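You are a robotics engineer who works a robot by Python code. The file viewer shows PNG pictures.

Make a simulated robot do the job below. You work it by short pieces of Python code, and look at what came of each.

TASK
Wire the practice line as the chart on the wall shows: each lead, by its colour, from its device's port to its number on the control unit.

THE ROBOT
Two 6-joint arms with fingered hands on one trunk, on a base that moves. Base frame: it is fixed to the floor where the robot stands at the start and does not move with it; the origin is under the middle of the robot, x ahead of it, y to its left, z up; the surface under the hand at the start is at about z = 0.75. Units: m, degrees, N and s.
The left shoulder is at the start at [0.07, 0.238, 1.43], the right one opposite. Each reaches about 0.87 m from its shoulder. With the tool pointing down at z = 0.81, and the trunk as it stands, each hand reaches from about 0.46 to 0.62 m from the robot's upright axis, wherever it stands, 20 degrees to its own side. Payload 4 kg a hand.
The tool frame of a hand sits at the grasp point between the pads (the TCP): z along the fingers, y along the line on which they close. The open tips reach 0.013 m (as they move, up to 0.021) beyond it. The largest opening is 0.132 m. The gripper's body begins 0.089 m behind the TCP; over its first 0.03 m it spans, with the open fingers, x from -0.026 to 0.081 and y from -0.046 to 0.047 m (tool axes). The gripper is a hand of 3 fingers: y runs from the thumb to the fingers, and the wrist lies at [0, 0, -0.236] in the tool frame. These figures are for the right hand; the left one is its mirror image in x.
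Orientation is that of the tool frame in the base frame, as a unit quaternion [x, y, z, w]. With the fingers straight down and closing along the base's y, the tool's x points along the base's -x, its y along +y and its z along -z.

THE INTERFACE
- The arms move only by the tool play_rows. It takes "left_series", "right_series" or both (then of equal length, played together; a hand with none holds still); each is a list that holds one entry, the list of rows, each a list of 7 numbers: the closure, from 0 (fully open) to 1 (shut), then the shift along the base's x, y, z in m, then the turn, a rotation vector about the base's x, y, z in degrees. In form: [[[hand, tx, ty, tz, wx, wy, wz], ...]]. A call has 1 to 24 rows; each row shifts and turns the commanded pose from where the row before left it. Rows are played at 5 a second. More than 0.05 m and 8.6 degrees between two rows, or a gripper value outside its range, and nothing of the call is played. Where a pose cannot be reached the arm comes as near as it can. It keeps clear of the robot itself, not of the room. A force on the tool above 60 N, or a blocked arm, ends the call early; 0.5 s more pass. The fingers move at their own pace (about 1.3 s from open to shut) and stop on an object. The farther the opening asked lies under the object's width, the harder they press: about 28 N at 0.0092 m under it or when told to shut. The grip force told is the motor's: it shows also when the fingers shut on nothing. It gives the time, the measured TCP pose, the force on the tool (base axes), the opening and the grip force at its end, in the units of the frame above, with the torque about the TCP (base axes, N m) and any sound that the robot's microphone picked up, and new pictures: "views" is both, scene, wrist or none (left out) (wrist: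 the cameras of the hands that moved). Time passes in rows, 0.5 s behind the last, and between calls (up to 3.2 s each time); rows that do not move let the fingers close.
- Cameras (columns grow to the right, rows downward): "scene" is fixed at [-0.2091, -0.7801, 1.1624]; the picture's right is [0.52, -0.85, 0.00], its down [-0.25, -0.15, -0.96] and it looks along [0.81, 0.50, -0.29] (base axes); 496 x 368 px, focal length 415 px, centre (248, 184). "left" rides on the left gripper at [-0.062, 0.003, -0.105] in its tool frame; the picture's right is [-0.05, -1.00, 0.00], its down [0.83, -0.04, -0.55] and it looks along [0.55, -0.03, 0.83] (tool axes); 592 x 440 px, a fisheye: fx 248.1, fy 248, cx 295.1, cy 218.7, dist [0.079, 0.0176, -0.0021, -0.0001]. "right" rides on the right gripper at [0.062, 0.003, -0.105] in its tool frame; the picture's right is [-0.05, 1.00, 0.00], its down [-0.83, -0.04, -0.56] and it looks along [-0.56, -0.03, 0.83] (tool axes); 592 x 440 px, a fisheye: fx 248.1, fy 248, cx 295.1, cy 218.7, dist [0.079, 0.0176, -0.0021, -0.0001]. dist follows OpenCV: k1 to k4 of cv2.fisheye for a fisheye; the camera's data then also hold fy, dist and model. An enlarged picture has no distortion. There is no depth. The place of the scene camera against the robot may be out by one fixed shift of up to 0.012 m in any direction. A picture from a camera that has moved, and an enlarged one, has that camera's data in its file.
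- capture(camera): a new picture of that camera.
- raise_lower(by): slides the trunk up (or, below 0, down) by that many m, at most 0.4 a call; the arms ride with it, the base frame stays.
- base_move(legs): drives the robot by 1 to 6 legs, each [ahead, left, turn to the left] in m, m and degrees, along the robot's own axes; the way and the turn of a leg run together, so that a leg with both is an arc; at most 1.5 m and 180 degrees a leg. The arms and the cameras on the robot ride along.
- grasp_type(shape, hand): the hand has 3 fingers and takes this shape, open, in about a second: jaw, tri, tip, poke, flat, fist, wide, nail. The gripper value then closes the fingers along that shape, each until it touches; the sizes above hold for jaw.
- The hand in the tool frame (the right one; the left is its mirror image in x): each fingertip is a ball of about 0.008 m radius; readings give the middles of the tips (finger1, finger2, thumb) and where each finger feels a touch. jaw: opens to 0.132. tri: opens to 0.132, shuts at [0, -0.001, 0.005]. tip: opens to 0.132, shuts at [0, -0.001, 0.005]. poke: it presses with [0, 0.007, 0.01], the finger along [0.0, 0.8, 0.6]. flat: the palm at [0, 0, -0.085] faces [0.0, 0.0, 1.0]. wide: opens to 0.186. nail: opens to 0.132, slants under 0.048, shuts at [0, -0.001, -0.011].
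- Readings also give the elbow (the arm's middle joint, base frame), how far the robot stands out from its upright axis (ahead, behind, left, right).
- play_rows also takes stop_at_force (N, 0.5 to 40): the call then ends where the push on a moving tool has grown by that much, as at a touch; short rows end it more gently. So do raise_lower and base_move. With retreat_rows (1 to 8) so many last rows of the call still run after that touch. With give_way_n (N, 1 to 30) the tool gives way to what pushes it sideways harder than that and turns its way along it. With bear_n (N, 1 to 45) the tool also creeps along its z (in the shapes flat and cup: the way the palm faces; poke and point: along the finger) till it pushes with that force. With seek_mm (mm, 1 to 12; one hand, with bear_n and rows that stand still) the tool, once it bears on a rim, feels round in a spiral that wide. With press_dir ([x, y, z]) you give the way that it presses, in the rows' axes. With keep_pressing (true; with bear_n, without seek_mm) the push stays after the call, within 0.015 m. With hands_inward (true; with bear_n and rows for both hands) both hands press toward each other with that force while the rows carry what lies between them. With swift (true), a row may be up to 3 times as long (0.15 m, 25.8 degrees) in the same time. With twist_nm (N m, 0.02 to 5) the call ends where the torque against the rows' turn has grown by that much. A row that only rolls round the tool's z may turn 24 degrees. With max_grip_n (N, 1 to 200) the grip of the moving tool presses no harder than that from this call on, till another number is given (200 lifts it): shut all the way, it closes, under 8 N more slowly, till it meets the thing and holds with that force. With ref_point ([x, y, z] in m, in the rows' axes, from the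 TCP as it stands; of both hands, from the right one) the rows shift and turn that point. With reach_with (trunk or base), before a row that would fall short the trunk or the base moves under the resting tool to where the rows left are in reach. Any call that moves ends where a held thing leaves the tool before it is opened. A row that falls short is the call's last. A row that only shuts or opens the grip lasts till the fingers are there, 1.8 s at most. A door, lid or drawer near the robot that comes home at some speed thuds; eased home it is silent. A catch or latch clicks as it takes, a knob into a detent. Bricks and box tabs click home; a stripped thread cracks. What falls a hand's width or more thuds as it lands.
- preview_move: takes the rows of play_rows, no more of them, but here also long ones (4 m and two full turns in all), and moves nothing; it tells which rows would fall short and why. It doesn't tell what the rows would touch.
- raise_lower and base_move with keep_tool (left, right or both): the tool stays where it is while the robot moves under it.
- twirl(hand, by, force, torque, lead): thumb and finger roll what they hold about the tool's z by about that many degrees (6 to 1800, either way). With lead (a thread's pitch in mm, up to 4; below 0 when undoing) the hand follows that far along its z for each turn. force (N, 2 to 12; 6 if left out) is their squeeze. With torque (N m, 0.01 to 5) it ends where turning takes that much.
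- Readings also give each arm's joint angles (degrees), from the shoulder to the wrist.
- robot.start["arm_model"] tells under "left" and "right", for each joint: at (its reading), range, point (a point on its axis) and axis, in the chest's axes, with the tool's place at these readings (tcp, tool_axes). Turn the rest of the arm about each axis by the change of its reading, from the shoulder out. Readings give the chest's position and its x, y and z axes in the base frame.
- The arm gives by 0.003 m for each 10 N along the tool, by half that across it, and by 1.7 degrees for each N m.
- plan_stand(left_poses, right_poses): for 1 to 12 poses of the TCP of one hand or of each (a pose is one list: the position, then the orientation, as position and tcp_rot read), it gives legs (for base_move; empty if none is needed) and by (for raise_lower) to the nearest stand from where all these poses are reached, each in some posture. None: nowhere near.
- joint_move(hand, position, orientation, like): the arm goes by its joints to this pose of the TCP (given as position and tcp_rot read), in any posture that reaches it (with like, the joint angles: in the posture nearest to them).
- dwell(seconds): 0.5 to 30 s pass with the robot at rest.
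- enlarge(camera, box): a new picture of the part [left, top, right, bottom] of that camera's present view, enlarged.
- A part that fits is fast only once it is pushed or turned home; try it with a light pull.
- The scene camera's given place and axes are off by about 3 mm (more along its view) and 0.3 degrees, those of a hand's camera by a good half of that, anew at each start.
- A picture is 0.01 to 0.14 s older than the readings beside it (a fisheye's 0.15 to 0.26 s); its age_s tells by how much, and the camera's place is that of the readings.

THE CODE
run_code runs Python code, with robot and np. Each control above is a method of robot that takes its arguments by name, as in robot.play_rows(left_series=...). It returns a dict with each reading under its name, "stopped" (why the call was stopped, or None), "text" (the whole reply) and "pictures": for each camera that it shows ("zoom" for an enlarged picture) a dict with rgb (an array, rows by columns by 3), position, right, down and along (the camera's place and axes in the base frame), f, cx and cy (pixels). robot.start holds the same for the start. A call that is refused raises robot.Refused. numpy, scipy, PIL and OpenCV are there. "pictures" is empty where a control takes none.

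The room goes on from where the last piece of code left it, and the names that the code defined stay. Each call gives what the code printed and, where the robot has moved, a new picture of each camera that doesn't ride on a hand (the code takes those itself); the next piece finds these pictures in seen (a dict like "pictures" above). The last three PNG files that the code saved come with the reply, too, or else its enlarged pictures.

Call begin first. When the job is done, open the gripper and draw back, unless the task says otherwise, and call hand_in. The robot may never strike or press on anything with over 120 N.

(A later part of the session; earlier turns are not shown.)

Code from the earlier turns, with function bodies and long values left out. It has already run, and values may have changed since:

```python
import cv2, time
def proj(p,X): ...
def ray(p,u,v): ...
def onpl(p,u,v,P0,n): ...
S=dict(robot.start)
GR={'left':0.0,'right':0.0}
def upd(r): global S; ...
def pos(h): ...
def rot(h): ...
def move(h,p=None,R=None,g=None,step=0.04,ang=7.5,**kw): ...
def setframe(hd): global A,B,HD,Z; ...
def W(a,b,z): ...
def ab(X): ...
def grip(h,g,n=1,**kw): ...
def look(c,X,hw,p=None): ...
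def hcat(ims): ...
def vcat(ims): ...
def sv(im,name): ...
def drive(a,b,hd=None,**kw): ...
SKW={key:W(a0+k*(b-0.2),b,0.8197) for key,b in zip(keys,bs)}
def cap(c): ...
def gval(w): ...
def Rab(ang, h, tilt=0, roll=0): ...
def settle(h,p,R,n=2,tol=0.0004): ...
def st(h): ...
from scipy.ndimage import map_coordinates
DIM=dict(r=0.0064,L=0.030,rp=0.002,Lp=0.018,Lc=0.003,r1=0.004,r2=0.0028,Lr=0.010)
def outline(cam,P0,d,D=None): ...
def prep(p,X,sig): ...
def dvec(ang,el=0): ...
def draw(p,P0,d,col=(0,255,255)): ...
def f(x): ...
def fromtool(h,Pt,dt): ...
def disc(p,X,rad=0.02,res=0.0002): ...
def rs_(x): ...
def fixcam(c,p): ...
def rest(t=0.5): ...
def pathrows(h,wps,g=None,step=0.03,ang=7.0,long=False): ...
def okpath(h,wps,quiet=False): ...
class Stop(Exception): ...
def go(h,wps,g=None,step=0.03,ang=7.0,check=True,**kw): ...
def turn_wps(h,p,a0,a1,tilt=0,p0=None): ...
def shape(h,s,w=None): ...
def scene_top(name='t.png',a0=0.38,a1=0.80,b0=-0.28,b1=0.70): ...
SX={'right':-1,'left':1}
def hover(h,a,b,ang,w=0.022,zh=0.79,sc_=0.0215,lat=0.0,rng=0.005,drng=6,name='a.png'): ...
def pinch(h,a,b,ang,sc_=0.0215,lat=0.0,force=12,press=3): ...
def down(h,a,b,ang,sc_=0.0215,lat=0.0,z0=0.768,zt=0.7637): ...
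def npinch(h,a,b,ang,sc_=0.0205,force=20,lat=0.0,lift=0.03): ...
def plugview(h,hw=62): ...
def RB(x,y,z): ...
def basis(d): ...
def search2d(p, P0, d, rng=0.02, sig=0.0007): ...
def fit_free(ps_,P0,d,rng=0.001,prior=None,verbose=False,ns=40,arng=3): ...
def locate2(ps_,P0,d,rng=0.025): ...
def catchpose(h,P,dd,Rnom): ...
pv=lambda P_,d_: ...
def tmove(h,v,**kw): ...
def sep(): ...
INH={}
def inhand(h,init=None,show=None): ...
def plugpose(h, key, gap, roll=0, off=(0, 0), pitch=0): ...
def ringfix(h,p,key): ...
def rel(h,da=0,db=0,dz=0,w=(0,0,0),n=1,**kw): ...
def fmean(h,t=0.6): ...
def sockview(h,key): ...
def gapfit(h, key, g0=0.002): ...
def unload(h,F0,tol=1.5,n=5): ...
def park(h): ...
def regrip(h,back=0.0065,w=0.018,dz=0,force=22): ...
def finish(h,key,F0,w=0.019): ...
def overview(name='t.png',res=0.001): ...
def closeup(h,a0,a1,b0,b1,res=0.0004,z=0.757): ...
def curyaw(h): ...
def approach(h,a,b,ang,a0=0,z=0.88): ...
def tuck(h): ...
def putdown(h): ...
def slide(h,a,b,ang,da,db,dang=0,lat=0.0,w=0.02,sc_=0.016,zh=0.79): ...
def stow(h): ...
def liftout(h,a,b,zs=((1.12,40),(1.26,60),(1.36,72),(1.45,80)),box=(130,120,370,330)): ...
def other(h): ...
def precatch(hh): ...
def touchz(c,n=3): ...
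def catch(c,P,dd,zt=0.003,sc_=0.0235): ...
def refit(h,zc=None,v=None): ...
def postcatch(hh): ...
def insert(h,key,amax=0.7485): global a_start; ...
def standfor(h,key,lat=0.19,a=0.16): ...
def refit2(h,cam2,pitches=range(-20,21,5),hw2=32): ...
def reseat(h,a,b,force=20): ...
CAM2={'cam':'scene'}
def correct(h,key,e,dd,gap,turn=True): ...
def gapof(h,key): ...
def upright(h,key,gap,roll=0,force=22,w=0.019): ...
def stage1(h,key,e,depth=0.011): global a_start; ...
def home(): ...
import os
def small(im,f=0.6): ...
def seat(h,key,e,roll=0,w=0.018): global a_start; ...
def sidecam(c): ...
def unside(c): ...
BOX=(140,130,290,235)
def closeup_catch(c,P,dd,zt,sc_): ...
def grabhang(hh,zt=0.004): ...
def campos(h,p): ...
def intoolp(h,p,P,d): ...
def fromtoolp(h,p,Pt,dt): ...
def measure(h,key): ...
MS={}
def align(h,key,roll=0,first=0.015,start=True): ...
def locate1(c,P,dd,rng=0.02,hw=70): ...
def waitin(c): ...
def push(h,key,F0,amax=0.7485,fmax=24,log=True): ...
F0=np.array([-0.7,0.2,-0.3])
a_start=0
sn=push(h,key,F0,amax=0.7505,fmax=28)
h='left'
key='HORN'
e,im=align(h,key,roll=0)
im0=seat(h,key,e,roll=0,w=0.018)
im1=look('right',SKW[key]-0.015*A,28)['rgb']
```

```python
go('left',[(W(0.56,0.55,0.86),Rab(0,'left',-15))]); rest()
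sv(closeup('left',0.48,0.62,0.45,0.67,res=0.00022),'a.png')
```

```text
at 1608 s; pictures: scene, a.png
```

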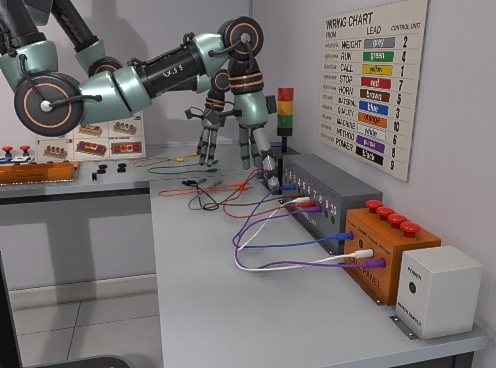

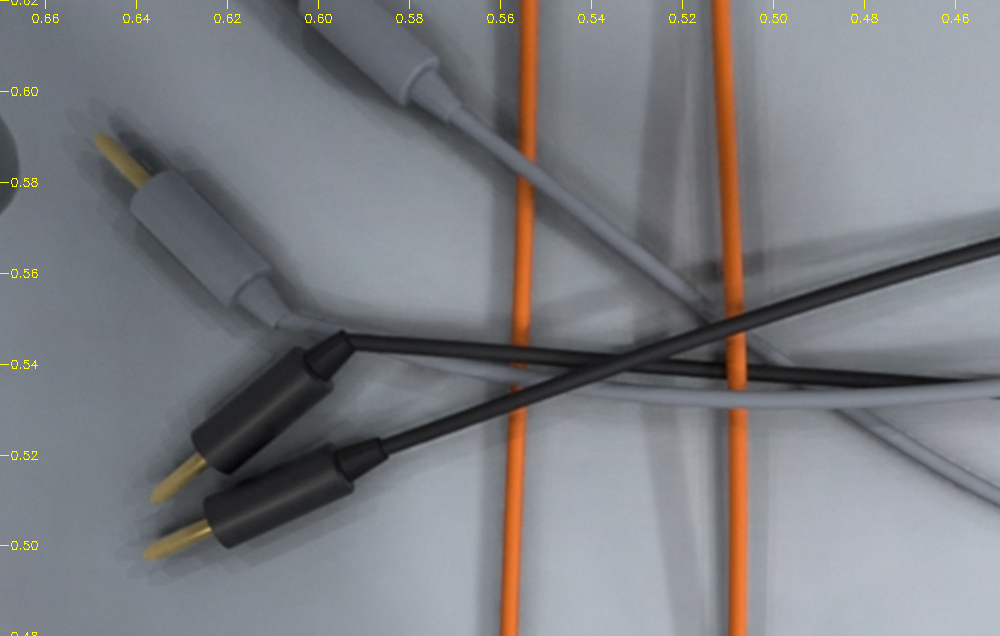

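```python
h='left'
drive(0.02,0.36)
shape(h,'jaw',0.0155)
dpl=dvec(113); e_=np.cross(Z,dpl)
G=W(0.505,0.6215,0.80)-0.034*dpl+0.003*e_; Rg=Rab(-67,h)
go(h,[(G+0.04*Z,Rab(-30,h)),(G,Rg)]); G[2]=0.778; move(h,G,Rg,step=0.01); rest(); settle(h,G,Rg,n=2)
v=look(h,G-0.02*Z,75)
r=upd(robot.play_rows(**{h+'_series':[[[GR[h],0,0,-0.001,0,0,0]]*18]},stop_at_force=2.0)); st(h)
v2=look(h,pos(h)-0.005*Z,75)
sv(hcat([v['rgb'],v2['rgb']]),'a.png')
```

```text
base [  0.0202   0.3579 -44.3   ] None
left abz [0.5171 0.5886 0.7654] rot [ -0.1  -0.  -67. ] F [-0.6 -0.1  0.7] w 0.0153 gf 0.1 q [17, -1, 0, 62, 0, -79, -157]
at 1621 s; pictures: scene, a.png
```

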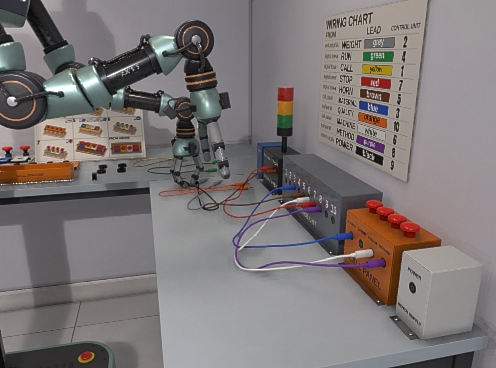

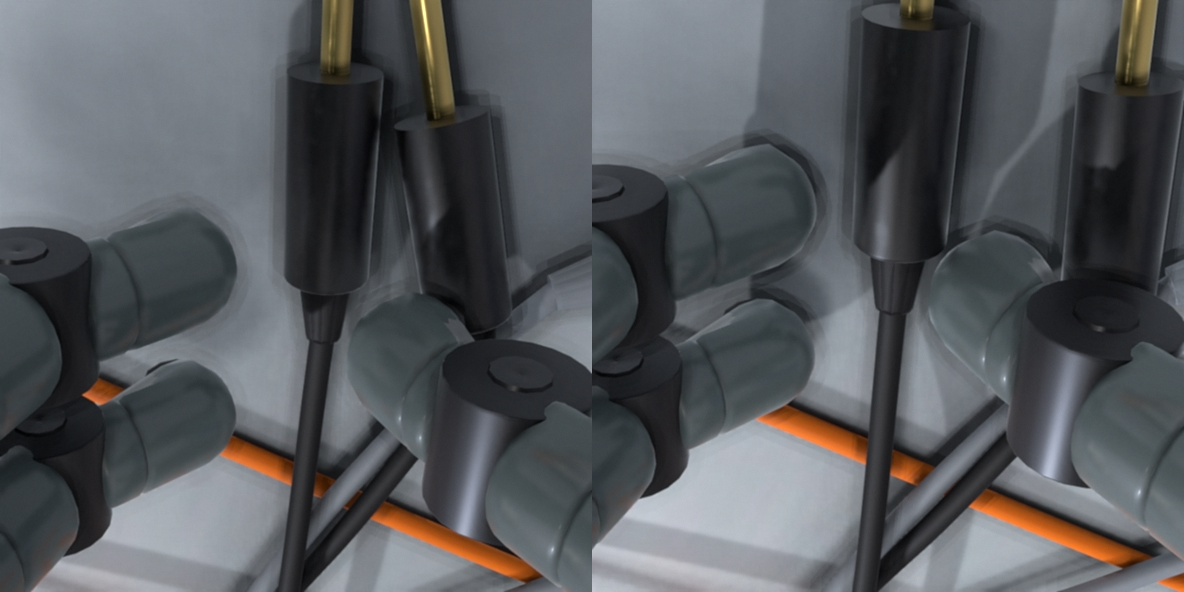

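```python
d=ab(0.016*dpl); rel(h,d[0],d[1],0.0005,n=4)
grip(h,1.0,1,max_grip_n=3); st(h)
move(h,pos(h)+W(-0.055,-0.005,0.001),Rab(-62,h),step=0.006,ang=3); Pc=ab(pos(h))
grip(h,gval(0.021),2); rel(h,0,0,0.09,n=5)
shape(h,'nail',0.025)
F=Pc+0.018*ab(dvec(118))
go(h,turn_wps(h,W(F[0],F[1],0.86)-0.02*dvec(118),-62,118))
a_,b_,an,im=hover(h,F[0],F[1],118,w=0.025,zh=0.778,rng=0.008,drng=12,name=None)
sv(hcat([im,cap(h)['rgb']]),'a.png')
```

```text
left abz [0.5092 0.6028 0.7651] rot [ -0.1  -0.  -67. ] F [ 0.1 -0.4  0.3] w 0.0083 gf 3.2 q [16, 1, 0, 64, 1, -80, -158]
fit 0.447 0.6155 120.5 1.31
at 1641 s; pictures: scene, a.png
```

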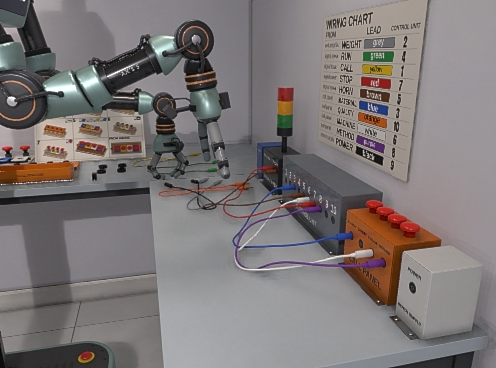

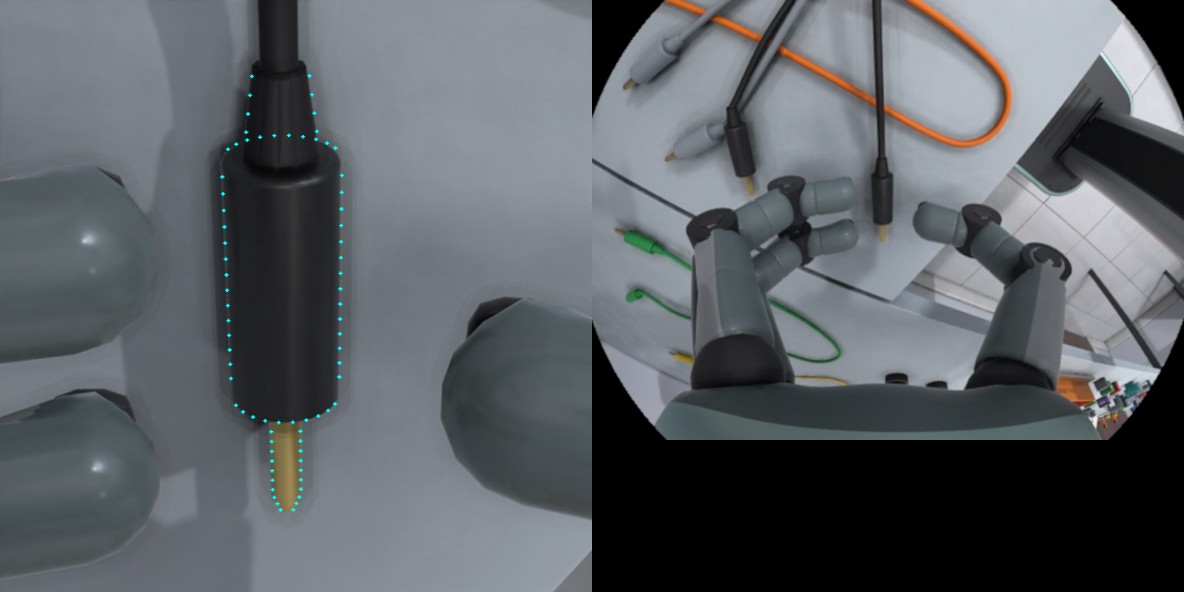

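```python
npinch(h,a_,b_,an,sc_=0.0175,force=18)
go('right',[(RB(0.36,-0.30,0.88),Rab(0,'right',0))])
go(h,[(W(0.48,0.585,0.84),Rab(90,h,0)),(W(0.52,0.57,0.90),Rab(45,h,5)),(W(0.55,0.57,0.97),Rab(5,h,18))],step=0.015,ang=6,stop_at_force=4)
drive(0.0,0.24,stop_at_force=5)
sv(liftout(h,0.56,0.48,zs=((1.10,40),(1.22,56),(1.33,70),(1.46,80)),box=BOX),'a.png')
```

```text
left abz [0.4555 0.6008 0.7477] rot [ -0.1   0.1 120.3] F [-0.4 -1.3  0.3] w 0.0247 gf 0.0 q [6, 1, 0, 73, 1, -79, 30]
xy err mm [-0.7  0.1]
left abz [0.4556 0.6004 0.7472] rot [ -0.2   0.1 120.3] F [-0.6  0.8  3.9] w 0.0091 gf 5.3 q [6, 1, 0, 73, 1, -79, 30]
left abz [0.4546 0.6003 0.7734] rot [ -0.1   0.1 120.3] F [-0.3 -0.4  0.3] w 0.0066 gf 18.1 q [4, 1, 0, 80, 1, -84, 30]
[[-0.0111, 0.0096, -0.0103], [0.0115, 0.0104, -0.0108], [0.0004, -0.0133, -0.0128]] [[-0.0118, 0.0054, -0.0097], [0.0115, 0.0052, -0.0093], [0.0008, -0.008, -0.0109]]
base [ -0.0016   0.2413 -44.4   ] None
left abz [0.5591 0.4795 1.4606] rot [ -0.3 -79.9   0. ] F [-0.3 -0.1 -0.8] w 0.0053 gf 17.9 q [45, 3, 0, 139, 3, -104, -88]
at 1690 s; pictures: scene, a.png
```

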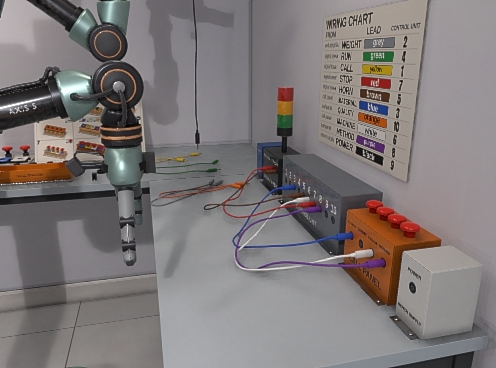

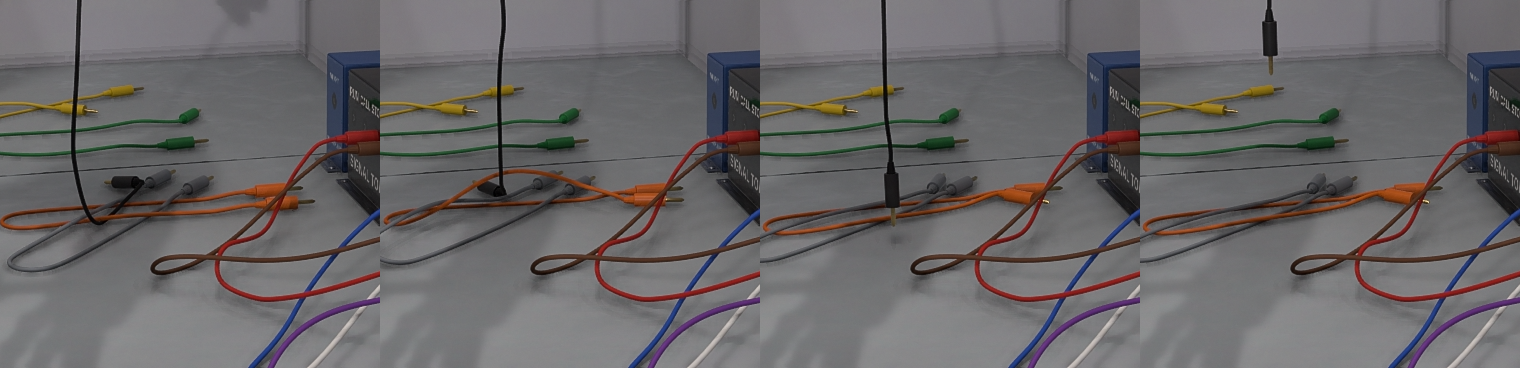

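```python
go('right',[(RB(0.48,-0.28,0.94),Rab(0,'right',0))])
drive(0.02,-0.02)
grabhang('left',zt=0.0035)
h='right'; key='POWER'; CAM2['cam']='scene'
standfor(h,key)
im1=hcat([refit('left'),refit('right')])
e,im=align(h,key); st(h)
sv(vcat([small(im1),im]),'a.png')
```

```text
base [  0.0138  -0.0152 -44.7   ] None
hanging: tool mm [-21.4   9.  100.3] dir [-0.1 -0.1] sc 1.67
[ 0.0048  0.0195 -0.5502]
hanging: tool mm [-16.4  -1.1  24.7] dir [-0.   0.4] sc 1.75
hanging: tool mm [-17.1  -1.5   4.9] dir [-0.   0.5] sc 1.80
hanging: tool mm [-18.1  -1.9   3.9] dir [0.  0.4] sc 1.82
touch z 0.004655555555555556 seen z 0.0039
right abz [0.5199 0.0019 0.9699] rot [ 80.9  61.7 -80. ] F [-0.3 -0.1  1.2] w 0.0081 gf 18.0 q [7, -4, 0, 68, 91, -74, -15]
touch z 0.0046
sep 0.401
base [  0.1649  -0.0283 -44.1   ] None
in hand left [22.9 -0.3 -3.3] [-0.3 -1.9] 1.16 zc -0.0021
in hand right [-18.   -0.2   5.7] [0.3 1.1] 1.47 zc 0.0049
tip-socket [-15.2   0.5  -3.7] dir [-0.5 -0.7] sc 1.14 ring 0.92 1.00 inhand [-18.2  -2.1   4.2]
tip-socket [-6.2 -0.6  0.4] dir [-0.   0.1] sc 1.07 ring 0.85 1.00 inhand [-18.2  -1.9   4.7]
tip-socket [-3.1 -0.1  0.2] dir [-0.1  0.2] sc 1.04 ring 0.82 1.00 inhand [-18.   -1.9   3.9]
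right abz [ 0.7322 -0.2214  0.8249] rot [ 0.2 -2.  -0.3] F [0.2 0.5 0.2] w 0.0082 gf 18.2 q [28, -5, 0, 56, -4, -82, -87]
at 1749 s; pictures: scene, a.png
```

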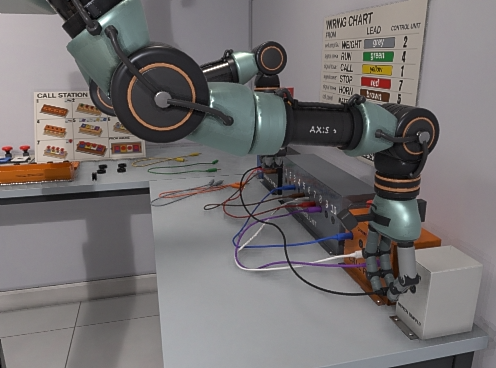

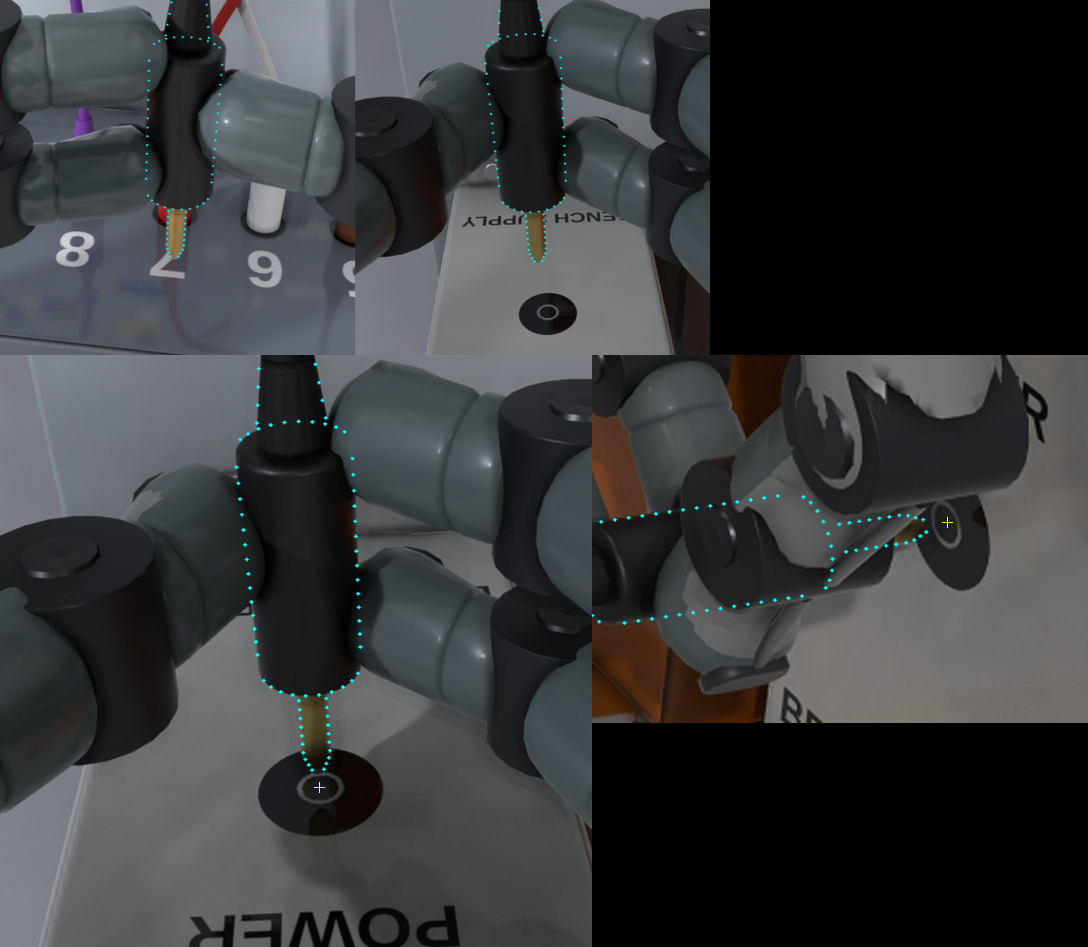

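```python
def upright(h,key,gap,roll=0,force=22,w=0.019):
    nail=S[h+'_shape']=='nail'; R=Rab(0,h,0,roll)
    G=SKW[key]-gap*A-R.apply([SX[h]*0.0238,-0.001,-0.0098 if nail else 0.0042])
    grip(h,gval(w),2); move(h,G,R,step=0.004,ang=2.5); rest(); settle(h,G,R,n=2,tol=0.0008)
    grip(h,1.0,1,max_grip_n=5); print('touch z',touchz(h,2)); grip(h,1.0,2,max_grip_n=force); rest(); st(h)
im0=seat(h,key,e,w=0.019)
go('right',[(RB(0.50,-0.22,0.95),Rab(0,'right',10))],g=0)
h='left'; key='9'
standfor(h,key,lat=0.235,a=0.155); sidecam('right')
im1=refit2(h,'right',pitches=range(-10,11,4))
e,im=align(h,key,roll=13); st(h)
sv(vcat([small(im0),im]),'a.png')
```

```text
733.6 [ 0 -2  0]; 737.4 [-2 -1  0]; 741.6 [-3 -2  0]; 742.6 [-4 -1  0]; 746.3 [-3 -1  0];
snapped False
gap about 0.0073
touch z 0.004733333333333333
right abz [ 0.7369 -0.2204  0.8241] rot [0.2 0.2 0.2] F [ 0.1 -1.   0.7] w 0.0072 gf 22.8 q [32, -5, 0, 50, -4, -82, -87]
 738.8 [-7 -4  0]; 739.3 [-9 -2  2]; 739.5 [-15  -3   2]; 740.0 [-15  -2   2]; 740.5 [-18  -3   3];  >> heard: snap
 744.1 [-12  -3   0];
snapped True
unloaded [-6.2 -1.  -2. ] [ 0.7443 -0.2219  0.8255]
pull: moved -0.9 mm, F [ 3.2 -2.  -2.6]
base [  0.1518  -0.1405 -44.9   ] None
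in hand left [18.3 -1.2 -6.9] [-0.1 -0.9] 1.14
tip-socket [-16.5  -1.6   0.4] dir [ 0.  -0.4] sc 0.82 ring 0.95 0.64 inhand [17.7 -1.2 -8. ]
ring weak 0.24825644493103027
tip-socket [-6.2 -1.3  0.1] dir [ 0.1 -1. ] sc 0.81 ring 0.94 0.25 inhand [17.4 -1.  -8. ]
ring weak 0.47487929463386536
tip-socket [-8.1 -1.2  0.7] dir [ 0.  -0.9] sc 0.83 ring 0.95 0.47 inhand [17.2 -0.8 -8.3]
ring weak 0.51203852891922
tip-socket [-9.6 -0.3  1.4] dir [ 0.2 -0.9] sc 0.84 ring 0.93 0.51 inhand [16.9 -1.2 -9. ]
ring weak 0.4957711696624756
tip-socket [-12.8  -0.1   0.7] dir [ 0.1 -1. ] sc 0.85 ring 0.95 0.50 inhand [17.6 -1.  -8. ]
ring weak 0.5651130080223083
tip-socket [-14.6  -0.4   0.7] dir [-0.  -0.8] sc 0.85 ring 0.94 0.57 inhand [18.1 -0.8 -7.6]
tip-socket [-17.1  -0.5   1.2] dir [-0.1 -0.6] sc 0.83 ring 0.95 0.66 inhand [17.3 -0.8 -8.8]
ring weak 0.1948038786649704
tip-socket [-4.9 -0.5  1. ] dir [ 0.2 -0.8] sc 0.82 ring 0.89 0.19 inhand [17.3 -1.1 -7.9]
ring weak 0.32323789596557617
tip-socket [-6.1 -0.9  0.4] dir [ 0.  -0.9] sc 0.81 ring 0.93 0.32 inhand [17.6 -1.  -8. ]
Traceback (most recent call last):
  File "code111", line 12, in <module>
    e,im=align(h,key,roll=13); st(h)
         ~~~~~^^^^^^^^^^^^^^^
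  File "code98", line 29, in align
    sv(im,'a.png'); raise Stop('not aligned')
                    ^^^^^^^^^^^^^^^^^^^^^^^^^
Stop: not aligned
at 1804 s; pictures: scene, a.png
```

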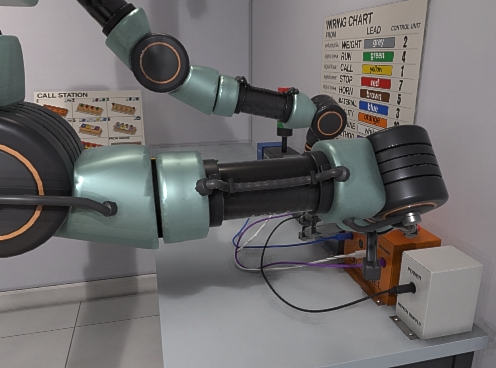

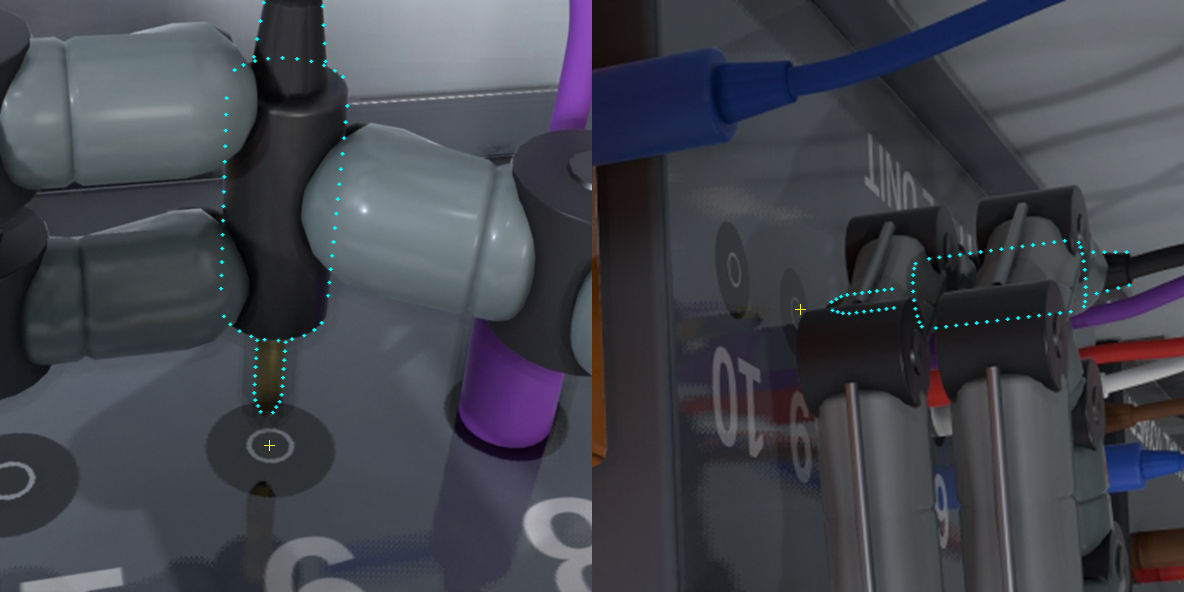

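```python
def mirror(v,ap=0.7701):
    m=dict(v); M=np.eye(3)-2*np.outer(A,A); m['position']=v['position']+2*(ap-v['position']@A)*A
    for kk in('right','down','along'): m[kk]=M@v[kk]
    return m
def pinscore(p,pre,P,d):
    # outline of the pin's front 10 mm only
    im,s=pre; vv=p['position']-P; vv=vv-d*(vv@d); e1=vv/np.linalg.norm(vv); e2=np.cross(d,e1); X=[];T=[];Wt=[]
    for (s0,r0,s1,r1,n,w) in[(0.009,DIM['rp'],0.0153,DIM['rp'],6,0.6),(0.0153,DIM['rp'],0.0183,0.0006,5,1)]:
        for sg in(-1,1):
            a_=P+s0*d+sg*r0*e2; b_=P+s1*d+sg*r1*e2
            for t in(np.arange(n)+.5)/n: X.append(a_+(b_-a_)*t); T.append((b_-a_)/np.linalg.norm(b_-a_)); Wt.append(w)
    X.append(P+0.0185*d+0.0003*e1); T.append(e2); Wt.append(2)
    X,T,Wt=np.array(X),np.array(T),np.array(Wt)
    u=proj(p,X); t=proj(p,X+T*1e-4)-u; t/=np.linalg.norm(t,axis=1)[:,None]; n=np.c_[-t[:,1],t[:,0]]; a_=u+n*s; b_=u-n*s
    df=np.stack([map_coordinates(im[...,c],[a_[:,1],a_[:,0]],order=1,mode='nearest')-map_coordinates(im[...,c],[b_[:,1],b_[:,0]],order=1,mode='nearest') for c in range(3)],1)
    lum=df.mean(1); m=np.sqrt(lum**2+3*((df-lum[:,None])**2).sum(1)); return (Wt*np.log1p(m/0.3)).sum()/Wt.sum()
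_measure2=measure
def measure_m(h,key):
    rest(); P,dd=fromtool(h,*INH[h])
    v=look(h,(P+SKW[key])/2-0.009*dd,68); v,sc=ringfix(h,v,key); P,dd=fromtoolp(h,v,*INH[h])
    u,w,s=search2d(v,P,dd,0.003,0.0004); P=v['position']+ray(v,u,w)*np.linalg.norm(P-v['position'])
    D0=np.linalg.norm(P-v['position']); d0=dd.copy()
    pv=lambda P_,d_: 0.05*((np.linalg.norm(P_-v['position'])-D0)*1000)**2+0.003*np.degrees(np.linalg.norm(np.cross(d_,d0)))**2
    P,dd,s=fit_free([v],P,dd,rng=0.0005,arng=1.0,prior=pv,ns=10)
    m=mirror(v); pre=prep(v,SKW[key],0.00025); tip=P+DIM['Lp']*dd; r_=tip-v['position']; r_/=np.linalg.norm(r_)
    ts=np.arange(-0.003,0.00301,0.0001); ss=np.array([pinscore(m,pre,P+t*r_,dd)-0.012*(t*1000)**2 for t in ts]); t=ts[np.argmax(ss)]
    P=P+t*r_; tip=P+DIM['Lp']*dd; e=ab(tip-SKW[key]); INH[h]=intoolp(h,v,P,dd)
    print('tip-socket',(e*1000).round(1),'dir',np.degrees(ab(dd)[1:]).round(1),'sc %.2f ring %.2f mirror %.2f shift %.1f'%(s,sc,ss.max(),t*1000),'inhand',(INH[h][0]*1000).round(1))
    im=draw(v,P,dd); X,_,_=outline(m['position'],P,dd)
    for u in proj(m,X[28:48]): cv2.circle(im,(int(u[0]*16),int(u[1]*16)),14,(255,0,255),-1,cv2.LINE_AA,4)
    u=proj(v,SKW[key]); cv2.drawMarker(im,(int(u[0]),int(u[1])),(255,255,0),cv2.MARKER_CROSS,10,1)
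    MS['ok']=sc>=0.6
    return e,dd,im
def measure(h,key): return measure_m(h,key) if CAM2['cam']=='mirror' else _measure2(h,key)
CAM2['cam']='mirror'
e,dd,im1=measure(h,key)
e,im=align(h,key,start=False); st(h)
sv(hcat([im1,im]),'a.png')
```

```text
tip-socket [-5.4 -0.8  0.2] dir [-0.  -0.6] sc 1.13 ring 0.93 mirror 1.55 shift 0.6 inhand [18.1 -1.  -7.5]
tip-socket [-5.3 -0.9  0.3] dir [-0.1 -0.2] sc 1.14 ring 0.93 mirror 1.56 shift -0.0 inhand [18.1 -1.  -7.4]
tip-socket [-6.2 -0.4 -0.1] dir [-0.2  0. ] sc 1.14 ring 0.95 mirror 1.48 shift 0.5 inhand [18.5 -1.1 -7.1]
tip-socket [-3.6  0.9 -0.6] dir [-0.3  0.3] sc 1.13 ring 0.89 mirror 1.84 shift -0.4 inhand [18.1 -1.  -7.4]
tip-socket [-3.6  0.9 -0.7] dir [-0.3  0.1] sc 1.15 ring 0.89 mirror 1.86 shift -0.0 inhand [18.1 -0.9 -7.4]
tip-socket [-3.7 -0.  -0.1] dir [-0.  -0.1] sc 1.16 ring 0.87 mirror 1.74 shift -0.5 inhand [17.6 -1.2 -7.7]
left abz [0.7301 0.0913 0.8145] rot [12.8  0.8 -0. ] F [ 0.3 -0.8 -0.3] w 0.0048 gf 18.1 q [35, -5, 0, 42, -18, -79, -83]
at 1809 s; pictures: scene, a.png
```

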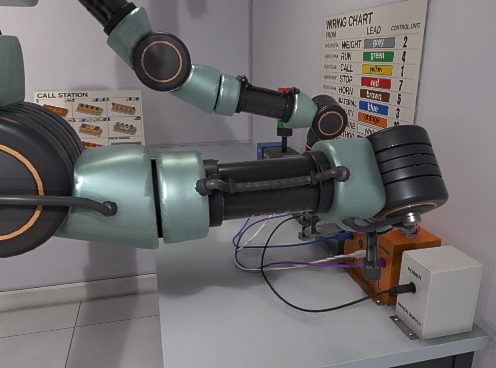

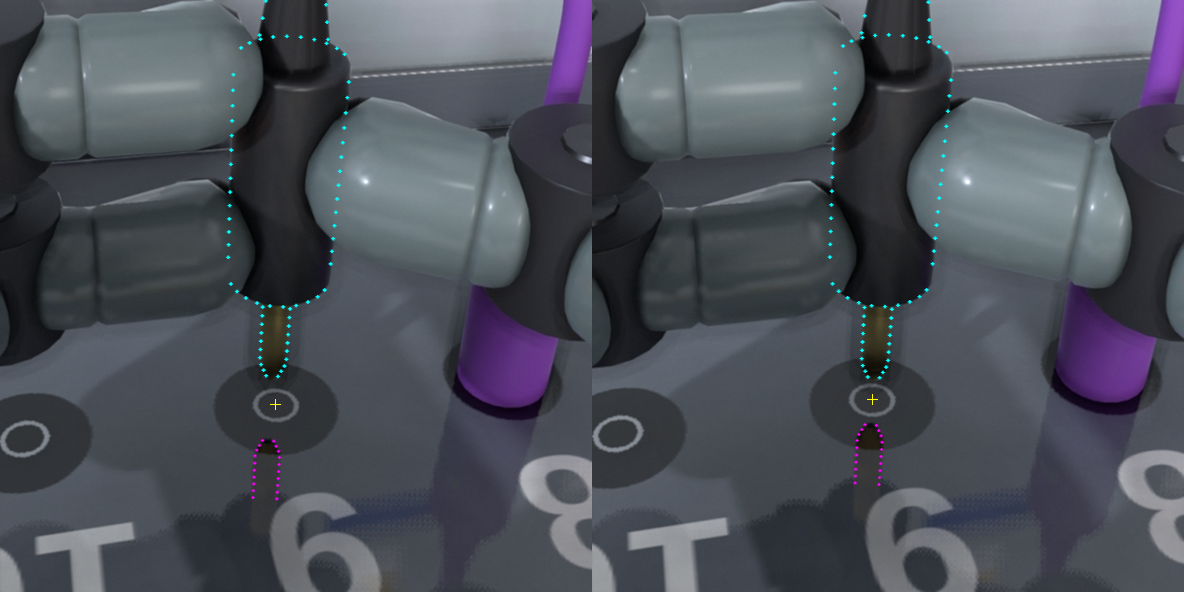

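```python
im0=seat(h,key,e,roll=13,w=0.018)
im1=look('right',SKW[key]-0.015*A,28)['rgb']
unside('right'); home()
drive(0.06,0.27)
grip('left',0); go('left',[(W(0.56,0.52,0.95),Rab(0,'left',0))]); rest()
sv(hcat([vcat([small(im0[:,:592]),small(im1)]),closeup('left',0.37,0.74,0.36,0.68,res=0.00045)]),'a.png')
```

```text
731.4 [-1 -2  0]; 736.2 [0 0 1]; 738.5 [-1 -1 -1]; 740.9 [-3 -2  0]; 744.8 [-2 -2 -1];
snapped False
gap about 0.0073
touch z -0.009166666666666667
left abz [0.7391 0.0925 0.8087] rot [13.1 -0.4 -0.4] F [-1.8 -0.9  1.6] w 0.005 gf 22.1 q [37, -5, 0, 37, -18, -76, -82]
 739.5 [-6  0  3]; 739.7 [-9  0  5]; 740.5 [-9  0  2]; 741.6 [-12  -2   3]; 741.9 [-16   0   4]; 742.2 [-20  -1   4]; 742.6 [-23   0   4]; 742.8 [-29   1   5];
snapped False
Traceback (most recent call last):
  File "code113", line 2, in <module>
    im0=seat(h,key,e,roll=13,w=0.018)
  File "code89", line 8, in seat
    if not sn: sv(sockview(h,key),'a.png'); raise Stop('no snap')
                                            ^^^^^^^^^^^^^^^^^^^^^
Stop: no snap
at 1834 s; pictures: scene, a.png
```

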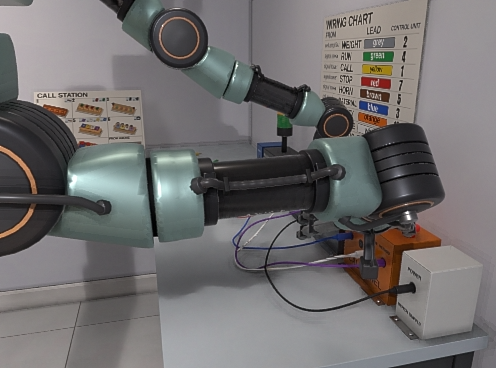

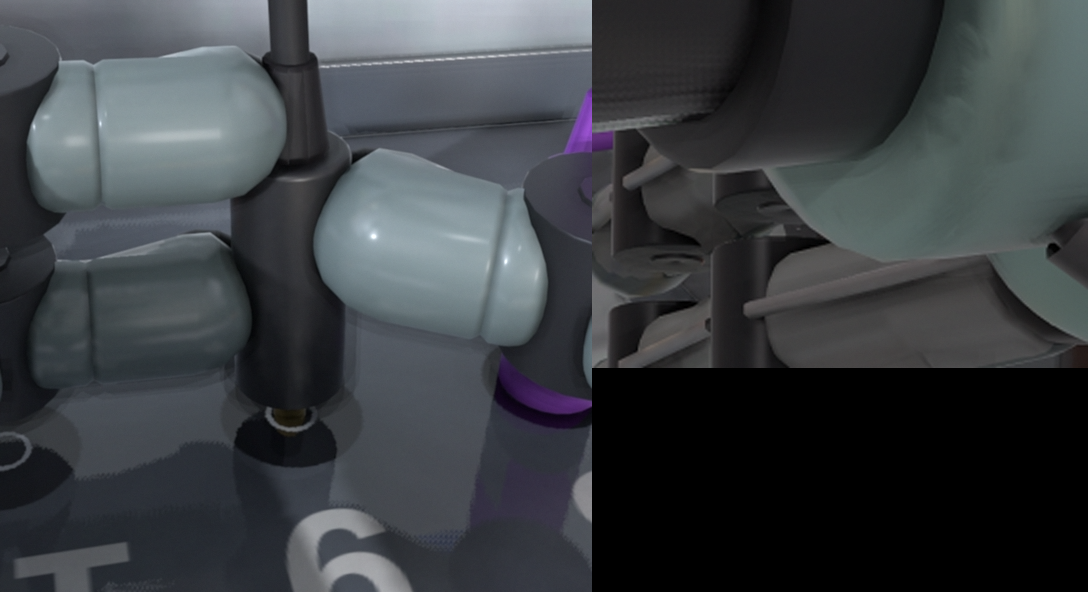

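```python
def tojaw(h,key,gap,roll_old,roll_new,w=0.017):
    grip(h,gval(0.019),2)
    d=ab(-rot(h).apply([0,0,1.]))*0.03; rel(h,d[0]-0.003,d[1],d[2],n=6,stop_at_force=5)
    R=Rab(0,h,0,roll_new); G=SKW[key]-gap*A-R.apply([SX[h]*0.0238,-0.001,0.0042])
    go(h,[(G-0.03*A+0.075*Z,R)],step=0.015)
    shape(h,'jaw',w); 
    go(h,[(G-R.apply([0,0,0.03])-0.002*A,R)],step=0.015); rest()
    # see where the plug is from the hand camera
    v=look(h,SKW[key]-0.022*A,58); u,w_,s=search2d(v,SKW[key]-gap*A,A,0.004,0.0004); Pp=onpl(v,u,w_,SKW[key],Z); dP=ab(Pp-(SKW[key]-gap*A)); print('seen offset',(dP*1000).round(1),round(s,2))
    off=Pp-campos(h,v)-R.apply([SX[h]*0.0238,-0.001,0.0042])
    if np.linalg.norm(dP)>0.004: sv(v['rgb'],'a.png'); raise Stop('plug not where expected')
    d=ab(off); r=rel(h,*d,n=8,stop_at_force=4); rest()
    if r['stopped']: sv(sockview(h,key),'a.png'); raise Stop('touched')
    grip(h,1.0,1,max_grip_n=5); print('touch z',touchz(h,2)); grip(h,1.0,2,max_grip_n=20); rest(); st(h)
F0=np.array([0.,0,0])
unload(h,F0,tol=4,n=6)
tojaw(h,key,0.005,13,3)
a_start=0; sn=push(h,key,F0,amax=0.7505,fmax=27)
if sn: im0=finish(h,key,F0,w=0.017)
else: im0=sockview(h,key)
im1=look('right',SKW[key]-0.015*A,28)['rgb']
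sv(small(hcat([im0[:,:592],im1])),'a.png')
```

```text
unloaded [-3.1 -1.1 -2.1] [0.7486 0.0924 0.8129]
seen offset [ 4.4 -1.   0. ] 0.93
Traceback (most recent call last):
  File "code114", line 18, in <module>
    tojaw(h,key,0.005,13,3)
    ~~~~~^^^^^^^^^^^^^^^^^^
  File "code114", line 12, in tojaw
    if np.linalg.norm(dP)>0.004: sv(v['rgb'],'a.png'); raise Stop('plug not where expected')
                                                       ^^^^^^^^^^^^^^^^^^^^^^^^^^^^^^^^^^^^^
Stop: plug not where expected
at 1847 s; pictures: scene, a.png
```

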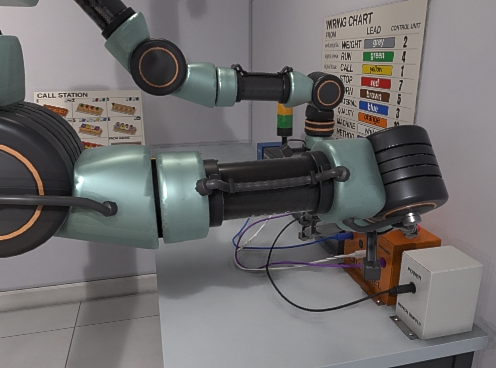

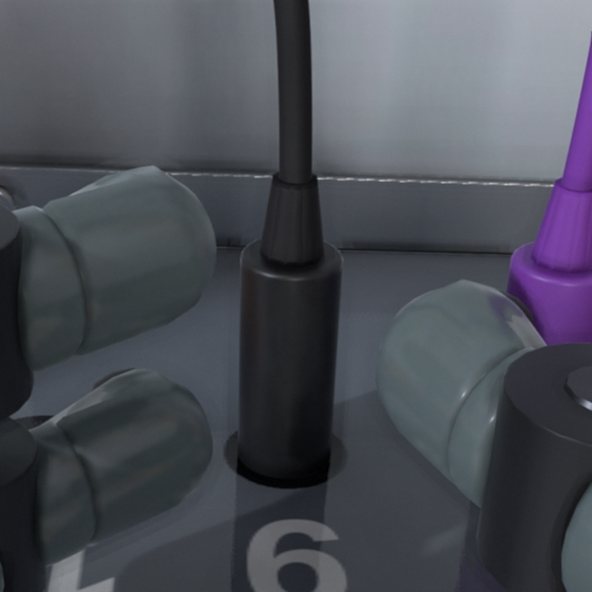

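```python
R=Rab(0,h,0,3); v=look(h,SKW[key]-0.022*A,58); u,w_,s=search2d(v,SKW[key],A,0.003,0.0004); Pp=onpl(v,u,w_,SKW[key],Z); print((ab(Pp-SKW[key])*1000).round(1))
d=ab(Pp-campos(h,v)-R.apply([SX[h]*0.0245,-0.001,0.0042])); r=rel(h,*d,n=8,stop_at_force=4); rest()
grip(h,1.0,1,max_grip_n=5); grip(h,1.0,2,max_grip_n=18); rest(); st(h)
for i in range(3):
    r=rel(h,0.0012); F=fmean(h); print(ab(pos(h))[0],F.round(1))
    if F[0]<-8: break
im0=finish(h,key,np.zeros(3),w=0.017)
im1=look('right',SKW[key]-0.015*A,28)['rgb']
unside('right'); home()
drive(0.06,0.27)
grip('left',0); go('left',[(W(0.56,0.52,0.95),Rab(0,'left',0))]); rest()
sv(hcat([vcat([small(im0[:,:592]),small(im1)]),closeup('left',0.37,0.74,0.36,0.68,res=0.00045)]),'a.png')
```

```text
[ 3.2 -0.8  0. ]
left abz [0.7472 0.0912 0.8252] rot [3.  0.1 0.3] F [-0.1  1.6  0.1] w 0.0059 gf 17.6 q [37, -2, 0, 42, -4, -79, -88]
0.7474525942882623 [-2.7  1.   0.8]
0.747667155780307 [-6.2 -0.6  1.4]
0.7476655267592563 [-7.9 -0.6  0.9]
unloaded [-1.4 -1.3  0.5] [0.7464 0.0917 0.8239]
pull: moved -0.8 mm, F [ 5.6 -0.9 -0.2]
base [  0.0547   0.2695 -43.6   ] None
at 1879 s; pictures: scene, a.png
```

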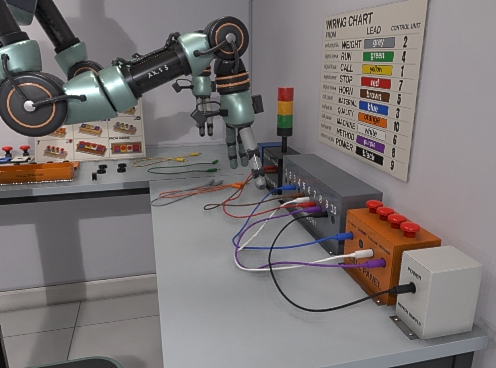

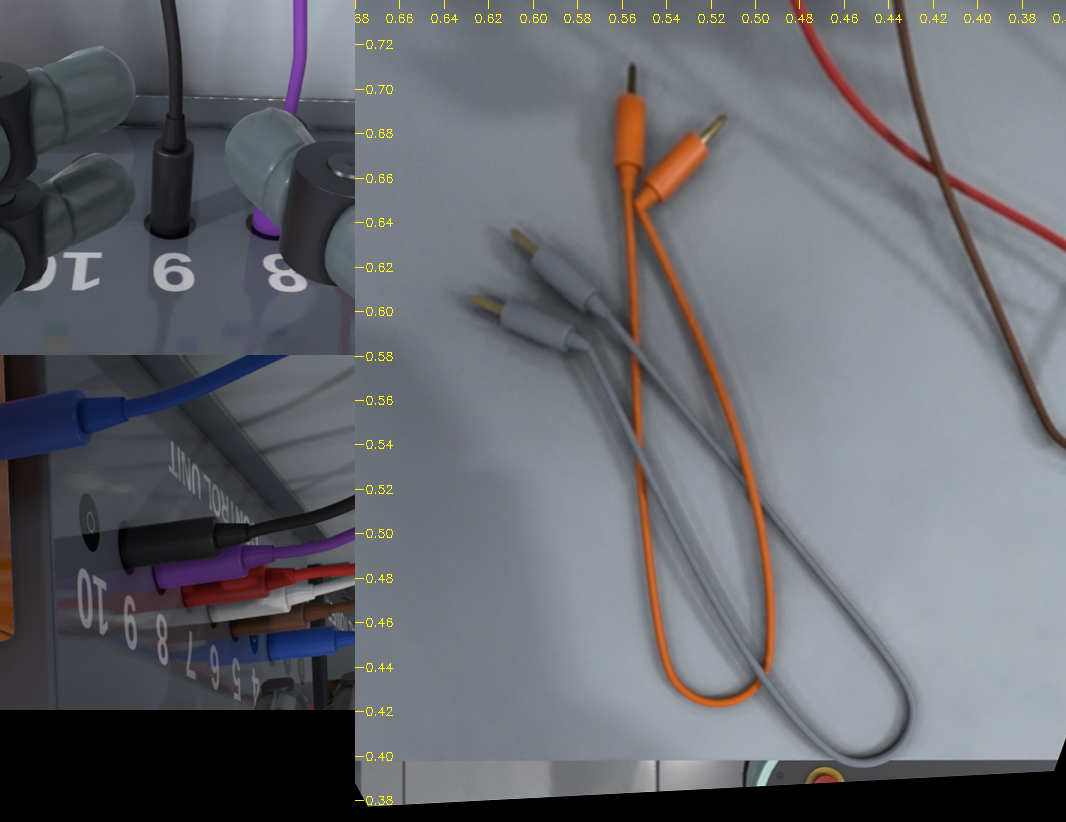

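```python
h='left'
drive(0.15,0.28)
shape(h,'jaw',0.02)
go(h,[(W(0.665,0.535,0.87),Rab(-45,h))])
a_,b_,an=slide(h,0.675,0.525,-45,-0.04,-0.025,30,w=0.019,sc_=0.013,lat=-0.001); os.remove('s.png')
shape(h,'nail',0.025)
a_,b_,an,im=hover(h,a_,b_,an,w=0.025,zh=0.778,rng=0.008,drng=15,name=None)
sv(small(hcat([im,cap(h)['rgb']]),0.8),'a.png')
```

```text
base [  0.1456   0.2797 -43.9   ] None
fit 0.6749 0.5281 -44.0 2.03
left abz [0.6653 0.5376 0.764 ] rot [  0.4   0.  -44. ] F [-0.3  0.1  0.2] w 0.0185 gf 0.1 q [21, 2, 0, 56, 1, -77, -136]
xy err mm [0.7 1.5]
left abz [0.6233 0.5114 0.7658] rot [  0.1  -0.1 -14.1] F [0.1 0.2 0.3] w 0.0082 gf 3.3 q [12, -1, 0, 69, -1, -81, -104]
fit 0.6452 0.5036 -32.9 2.1
at 1905 s; pictures: scene, a.png
```

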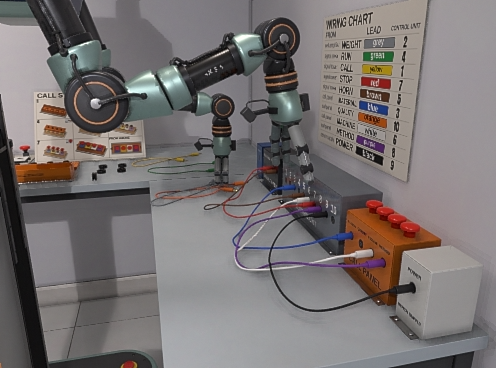

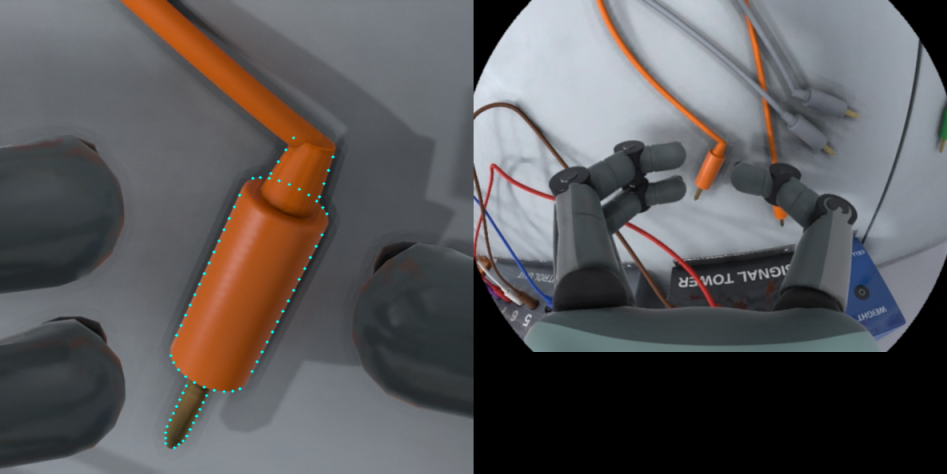

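```python
go('right',[(RB(0.36,-0.30,0.88),Rab(0,'right',0))])
G=W(a_,b_,0.778)-0.0175*dvec(an); move(h,G,Rab(an,h),step=0.01)
npinch(h,a_,b_,an,sc_=0.0175,force=18)
go(h,[(W(0.63,0.51,0.85),Rab(-15,h,8)),(W(0.63,0.51,0.94),Rab(0,h,20))],step=0.015,stop_at_force=4)
drive(0.01,0.28,keep_tool='left',stop_at_force=5)
sv(liftout(h,0.57,0.52,zs=((1.10,40),(1.22,56),(1.33,70),(1.46,80)),box=BOX),'a.png')
```

```text
left abz [0.6288 0.5138 0.7462] rot [ -0.3   0.  -33. ] F [-0.8  0.2  0. ] w 0.0244 gf 0.0 q [15, -1, 0, 62, 0, -76, -123]
xy err mm [-1.5  1.1]
left abz [0.6291 0.5138 0.7457] rot [ -0.2   0.1 -33. ] F [0.5 0.5 2.7] w 0.0077 gf 5.1 q [15, -1, 0, 61, 0, -76, -123]
left abz [0.629  0.5131 0.7754] rot [ -0.3   0.  -33. ] F [-0.2  0.4 -0.1] w 0.005 gf 13.1 q [13, -1, 0, 69, 0, -82, -123]
[[-0.0119, 0.0081, -0.011], [0.011, 0.0103, -0.011], [-0.0001, -0.0131, -0.0118]] [[-0.0097, 0.0032, -0.0102], [0.0108, 0.0048, -0.0101], [-0.0005, -0.0066, -0.0108]]
base [  0.0139   0.2782 -44.2   ] None
left abz [0.5702 0.5197 1.461 ] rot [ -0.1 -80.   -0.2] F [-0.3 -0.6  0.1] w 0.0027 gf 18.0 q [45, 1, 0, 140, 1, -105, -89]
at 1956 s; pictures: scene, a.png
```

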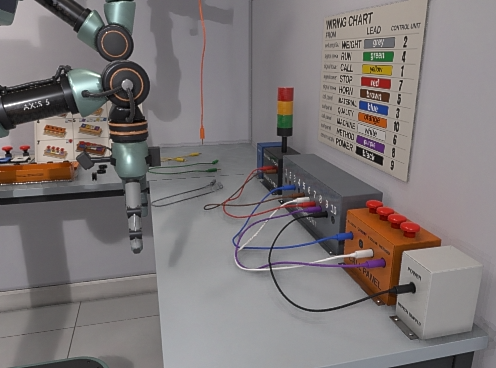

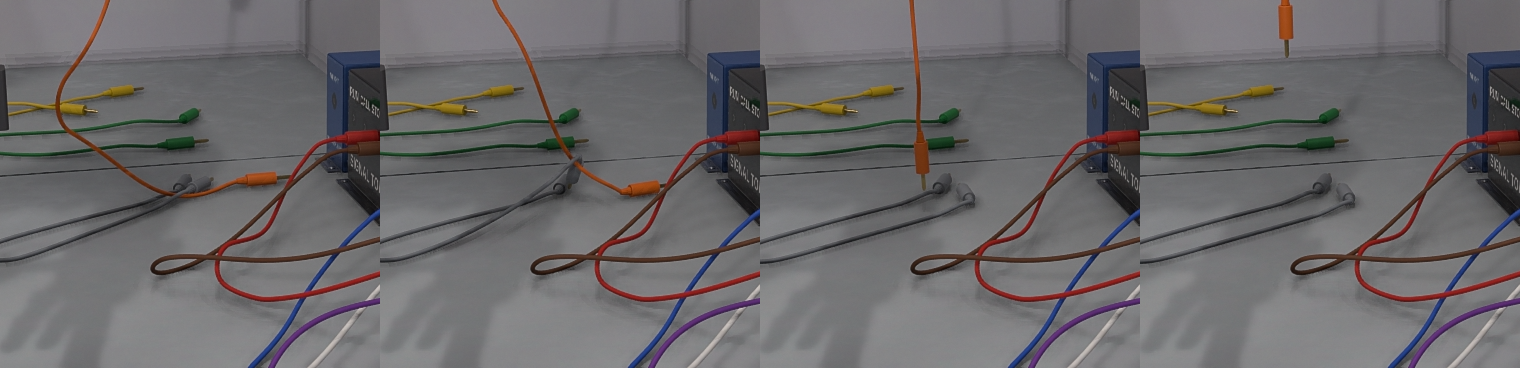

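```python
go('right',[(RB(0.48,-0.28,0.94),Rab(0,'right',0))])
drive(0.02,0.12)
grabhang('left',zt=0.0035)
h='right'; key='QUALITY'; CAM2['cam']='scene'
standfor(h,key)
im1=hcat([refit('left'),refit('right')])
e,im=align(h,key,roll=3); st(h)
sv(vcat([small(im1),im]),'a.png')
```

```text
base [  0.0193   0.1237 -44.4   ] None
hanging: tool mm [-16.   -4.8  76.4] dir [0.1 0.1] sc 1.93
[-0.0103  0.0015 -0.5428]
hanging: tool mm [-17.3  -1.8  25.1] dir [-0.  -0.3] sc 2.03
hanging: tool mm [-17.1  -0.9   6.2] dir [-0.2 -0.6] sc 1.95
hanging: tool mm [-17.7  -1.2   4.4] dir [-0.2 -0.4] sc 1.98
touch z 0.004555555555555556 seen z 0.0044
right abz [0.5098 0.1242 0.9759] rot [ 79.7  61.3 -80.2] F [-0.3  0.   0.3] w 0.0082 gf 17.8 q [4, -1, 0, 74, 92, -75, -12]
touch z 0.0047
sep 0.4
base [  0.1623   0.128  -44.4   ] None
in hand left [28.5 -0.3 -4.9] [-2.  -3.3] 1.32 zc -0.0035
in hand right [-18.4  -0.8   5.8] [-0.4  1.4] 1.24 zc 0.0053
tip-socket [-17.2  -1.4  -1. ] dir [0.3 0.8] sc 1.33 ring 0.94 1.00 inhand [-17.   -2.1   3.2]
tip-socket [-5.8  0.5  1. ] dir [0.2 0.4] sc 1.37 ring 0.93 1.00 inhand [-17.5  -1.9   3.9]
tip-socket [-3.7  0.2  0.8] dir [0.4 0.4] sc 1.37 ring 0.90 1.00 inhand [-17.2  -1.8   3. ]
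tip-socket [-3.9 -0.5 -0.3] dir [0.6 0.4] sc 1.37 ring 0.91 1.00 inhand [-17.7  -1.9   4.1]
right abz [ 0.7306 -0.0627  0.825 ] rot [ 2.6 -1.   0. ] F [-0.2  0.4  0.2] w 0.0094 gf 18.1 q [29, -4, 0, 55, 0, -83, -88]
at 2032 s; pictures: scene, a.png
```

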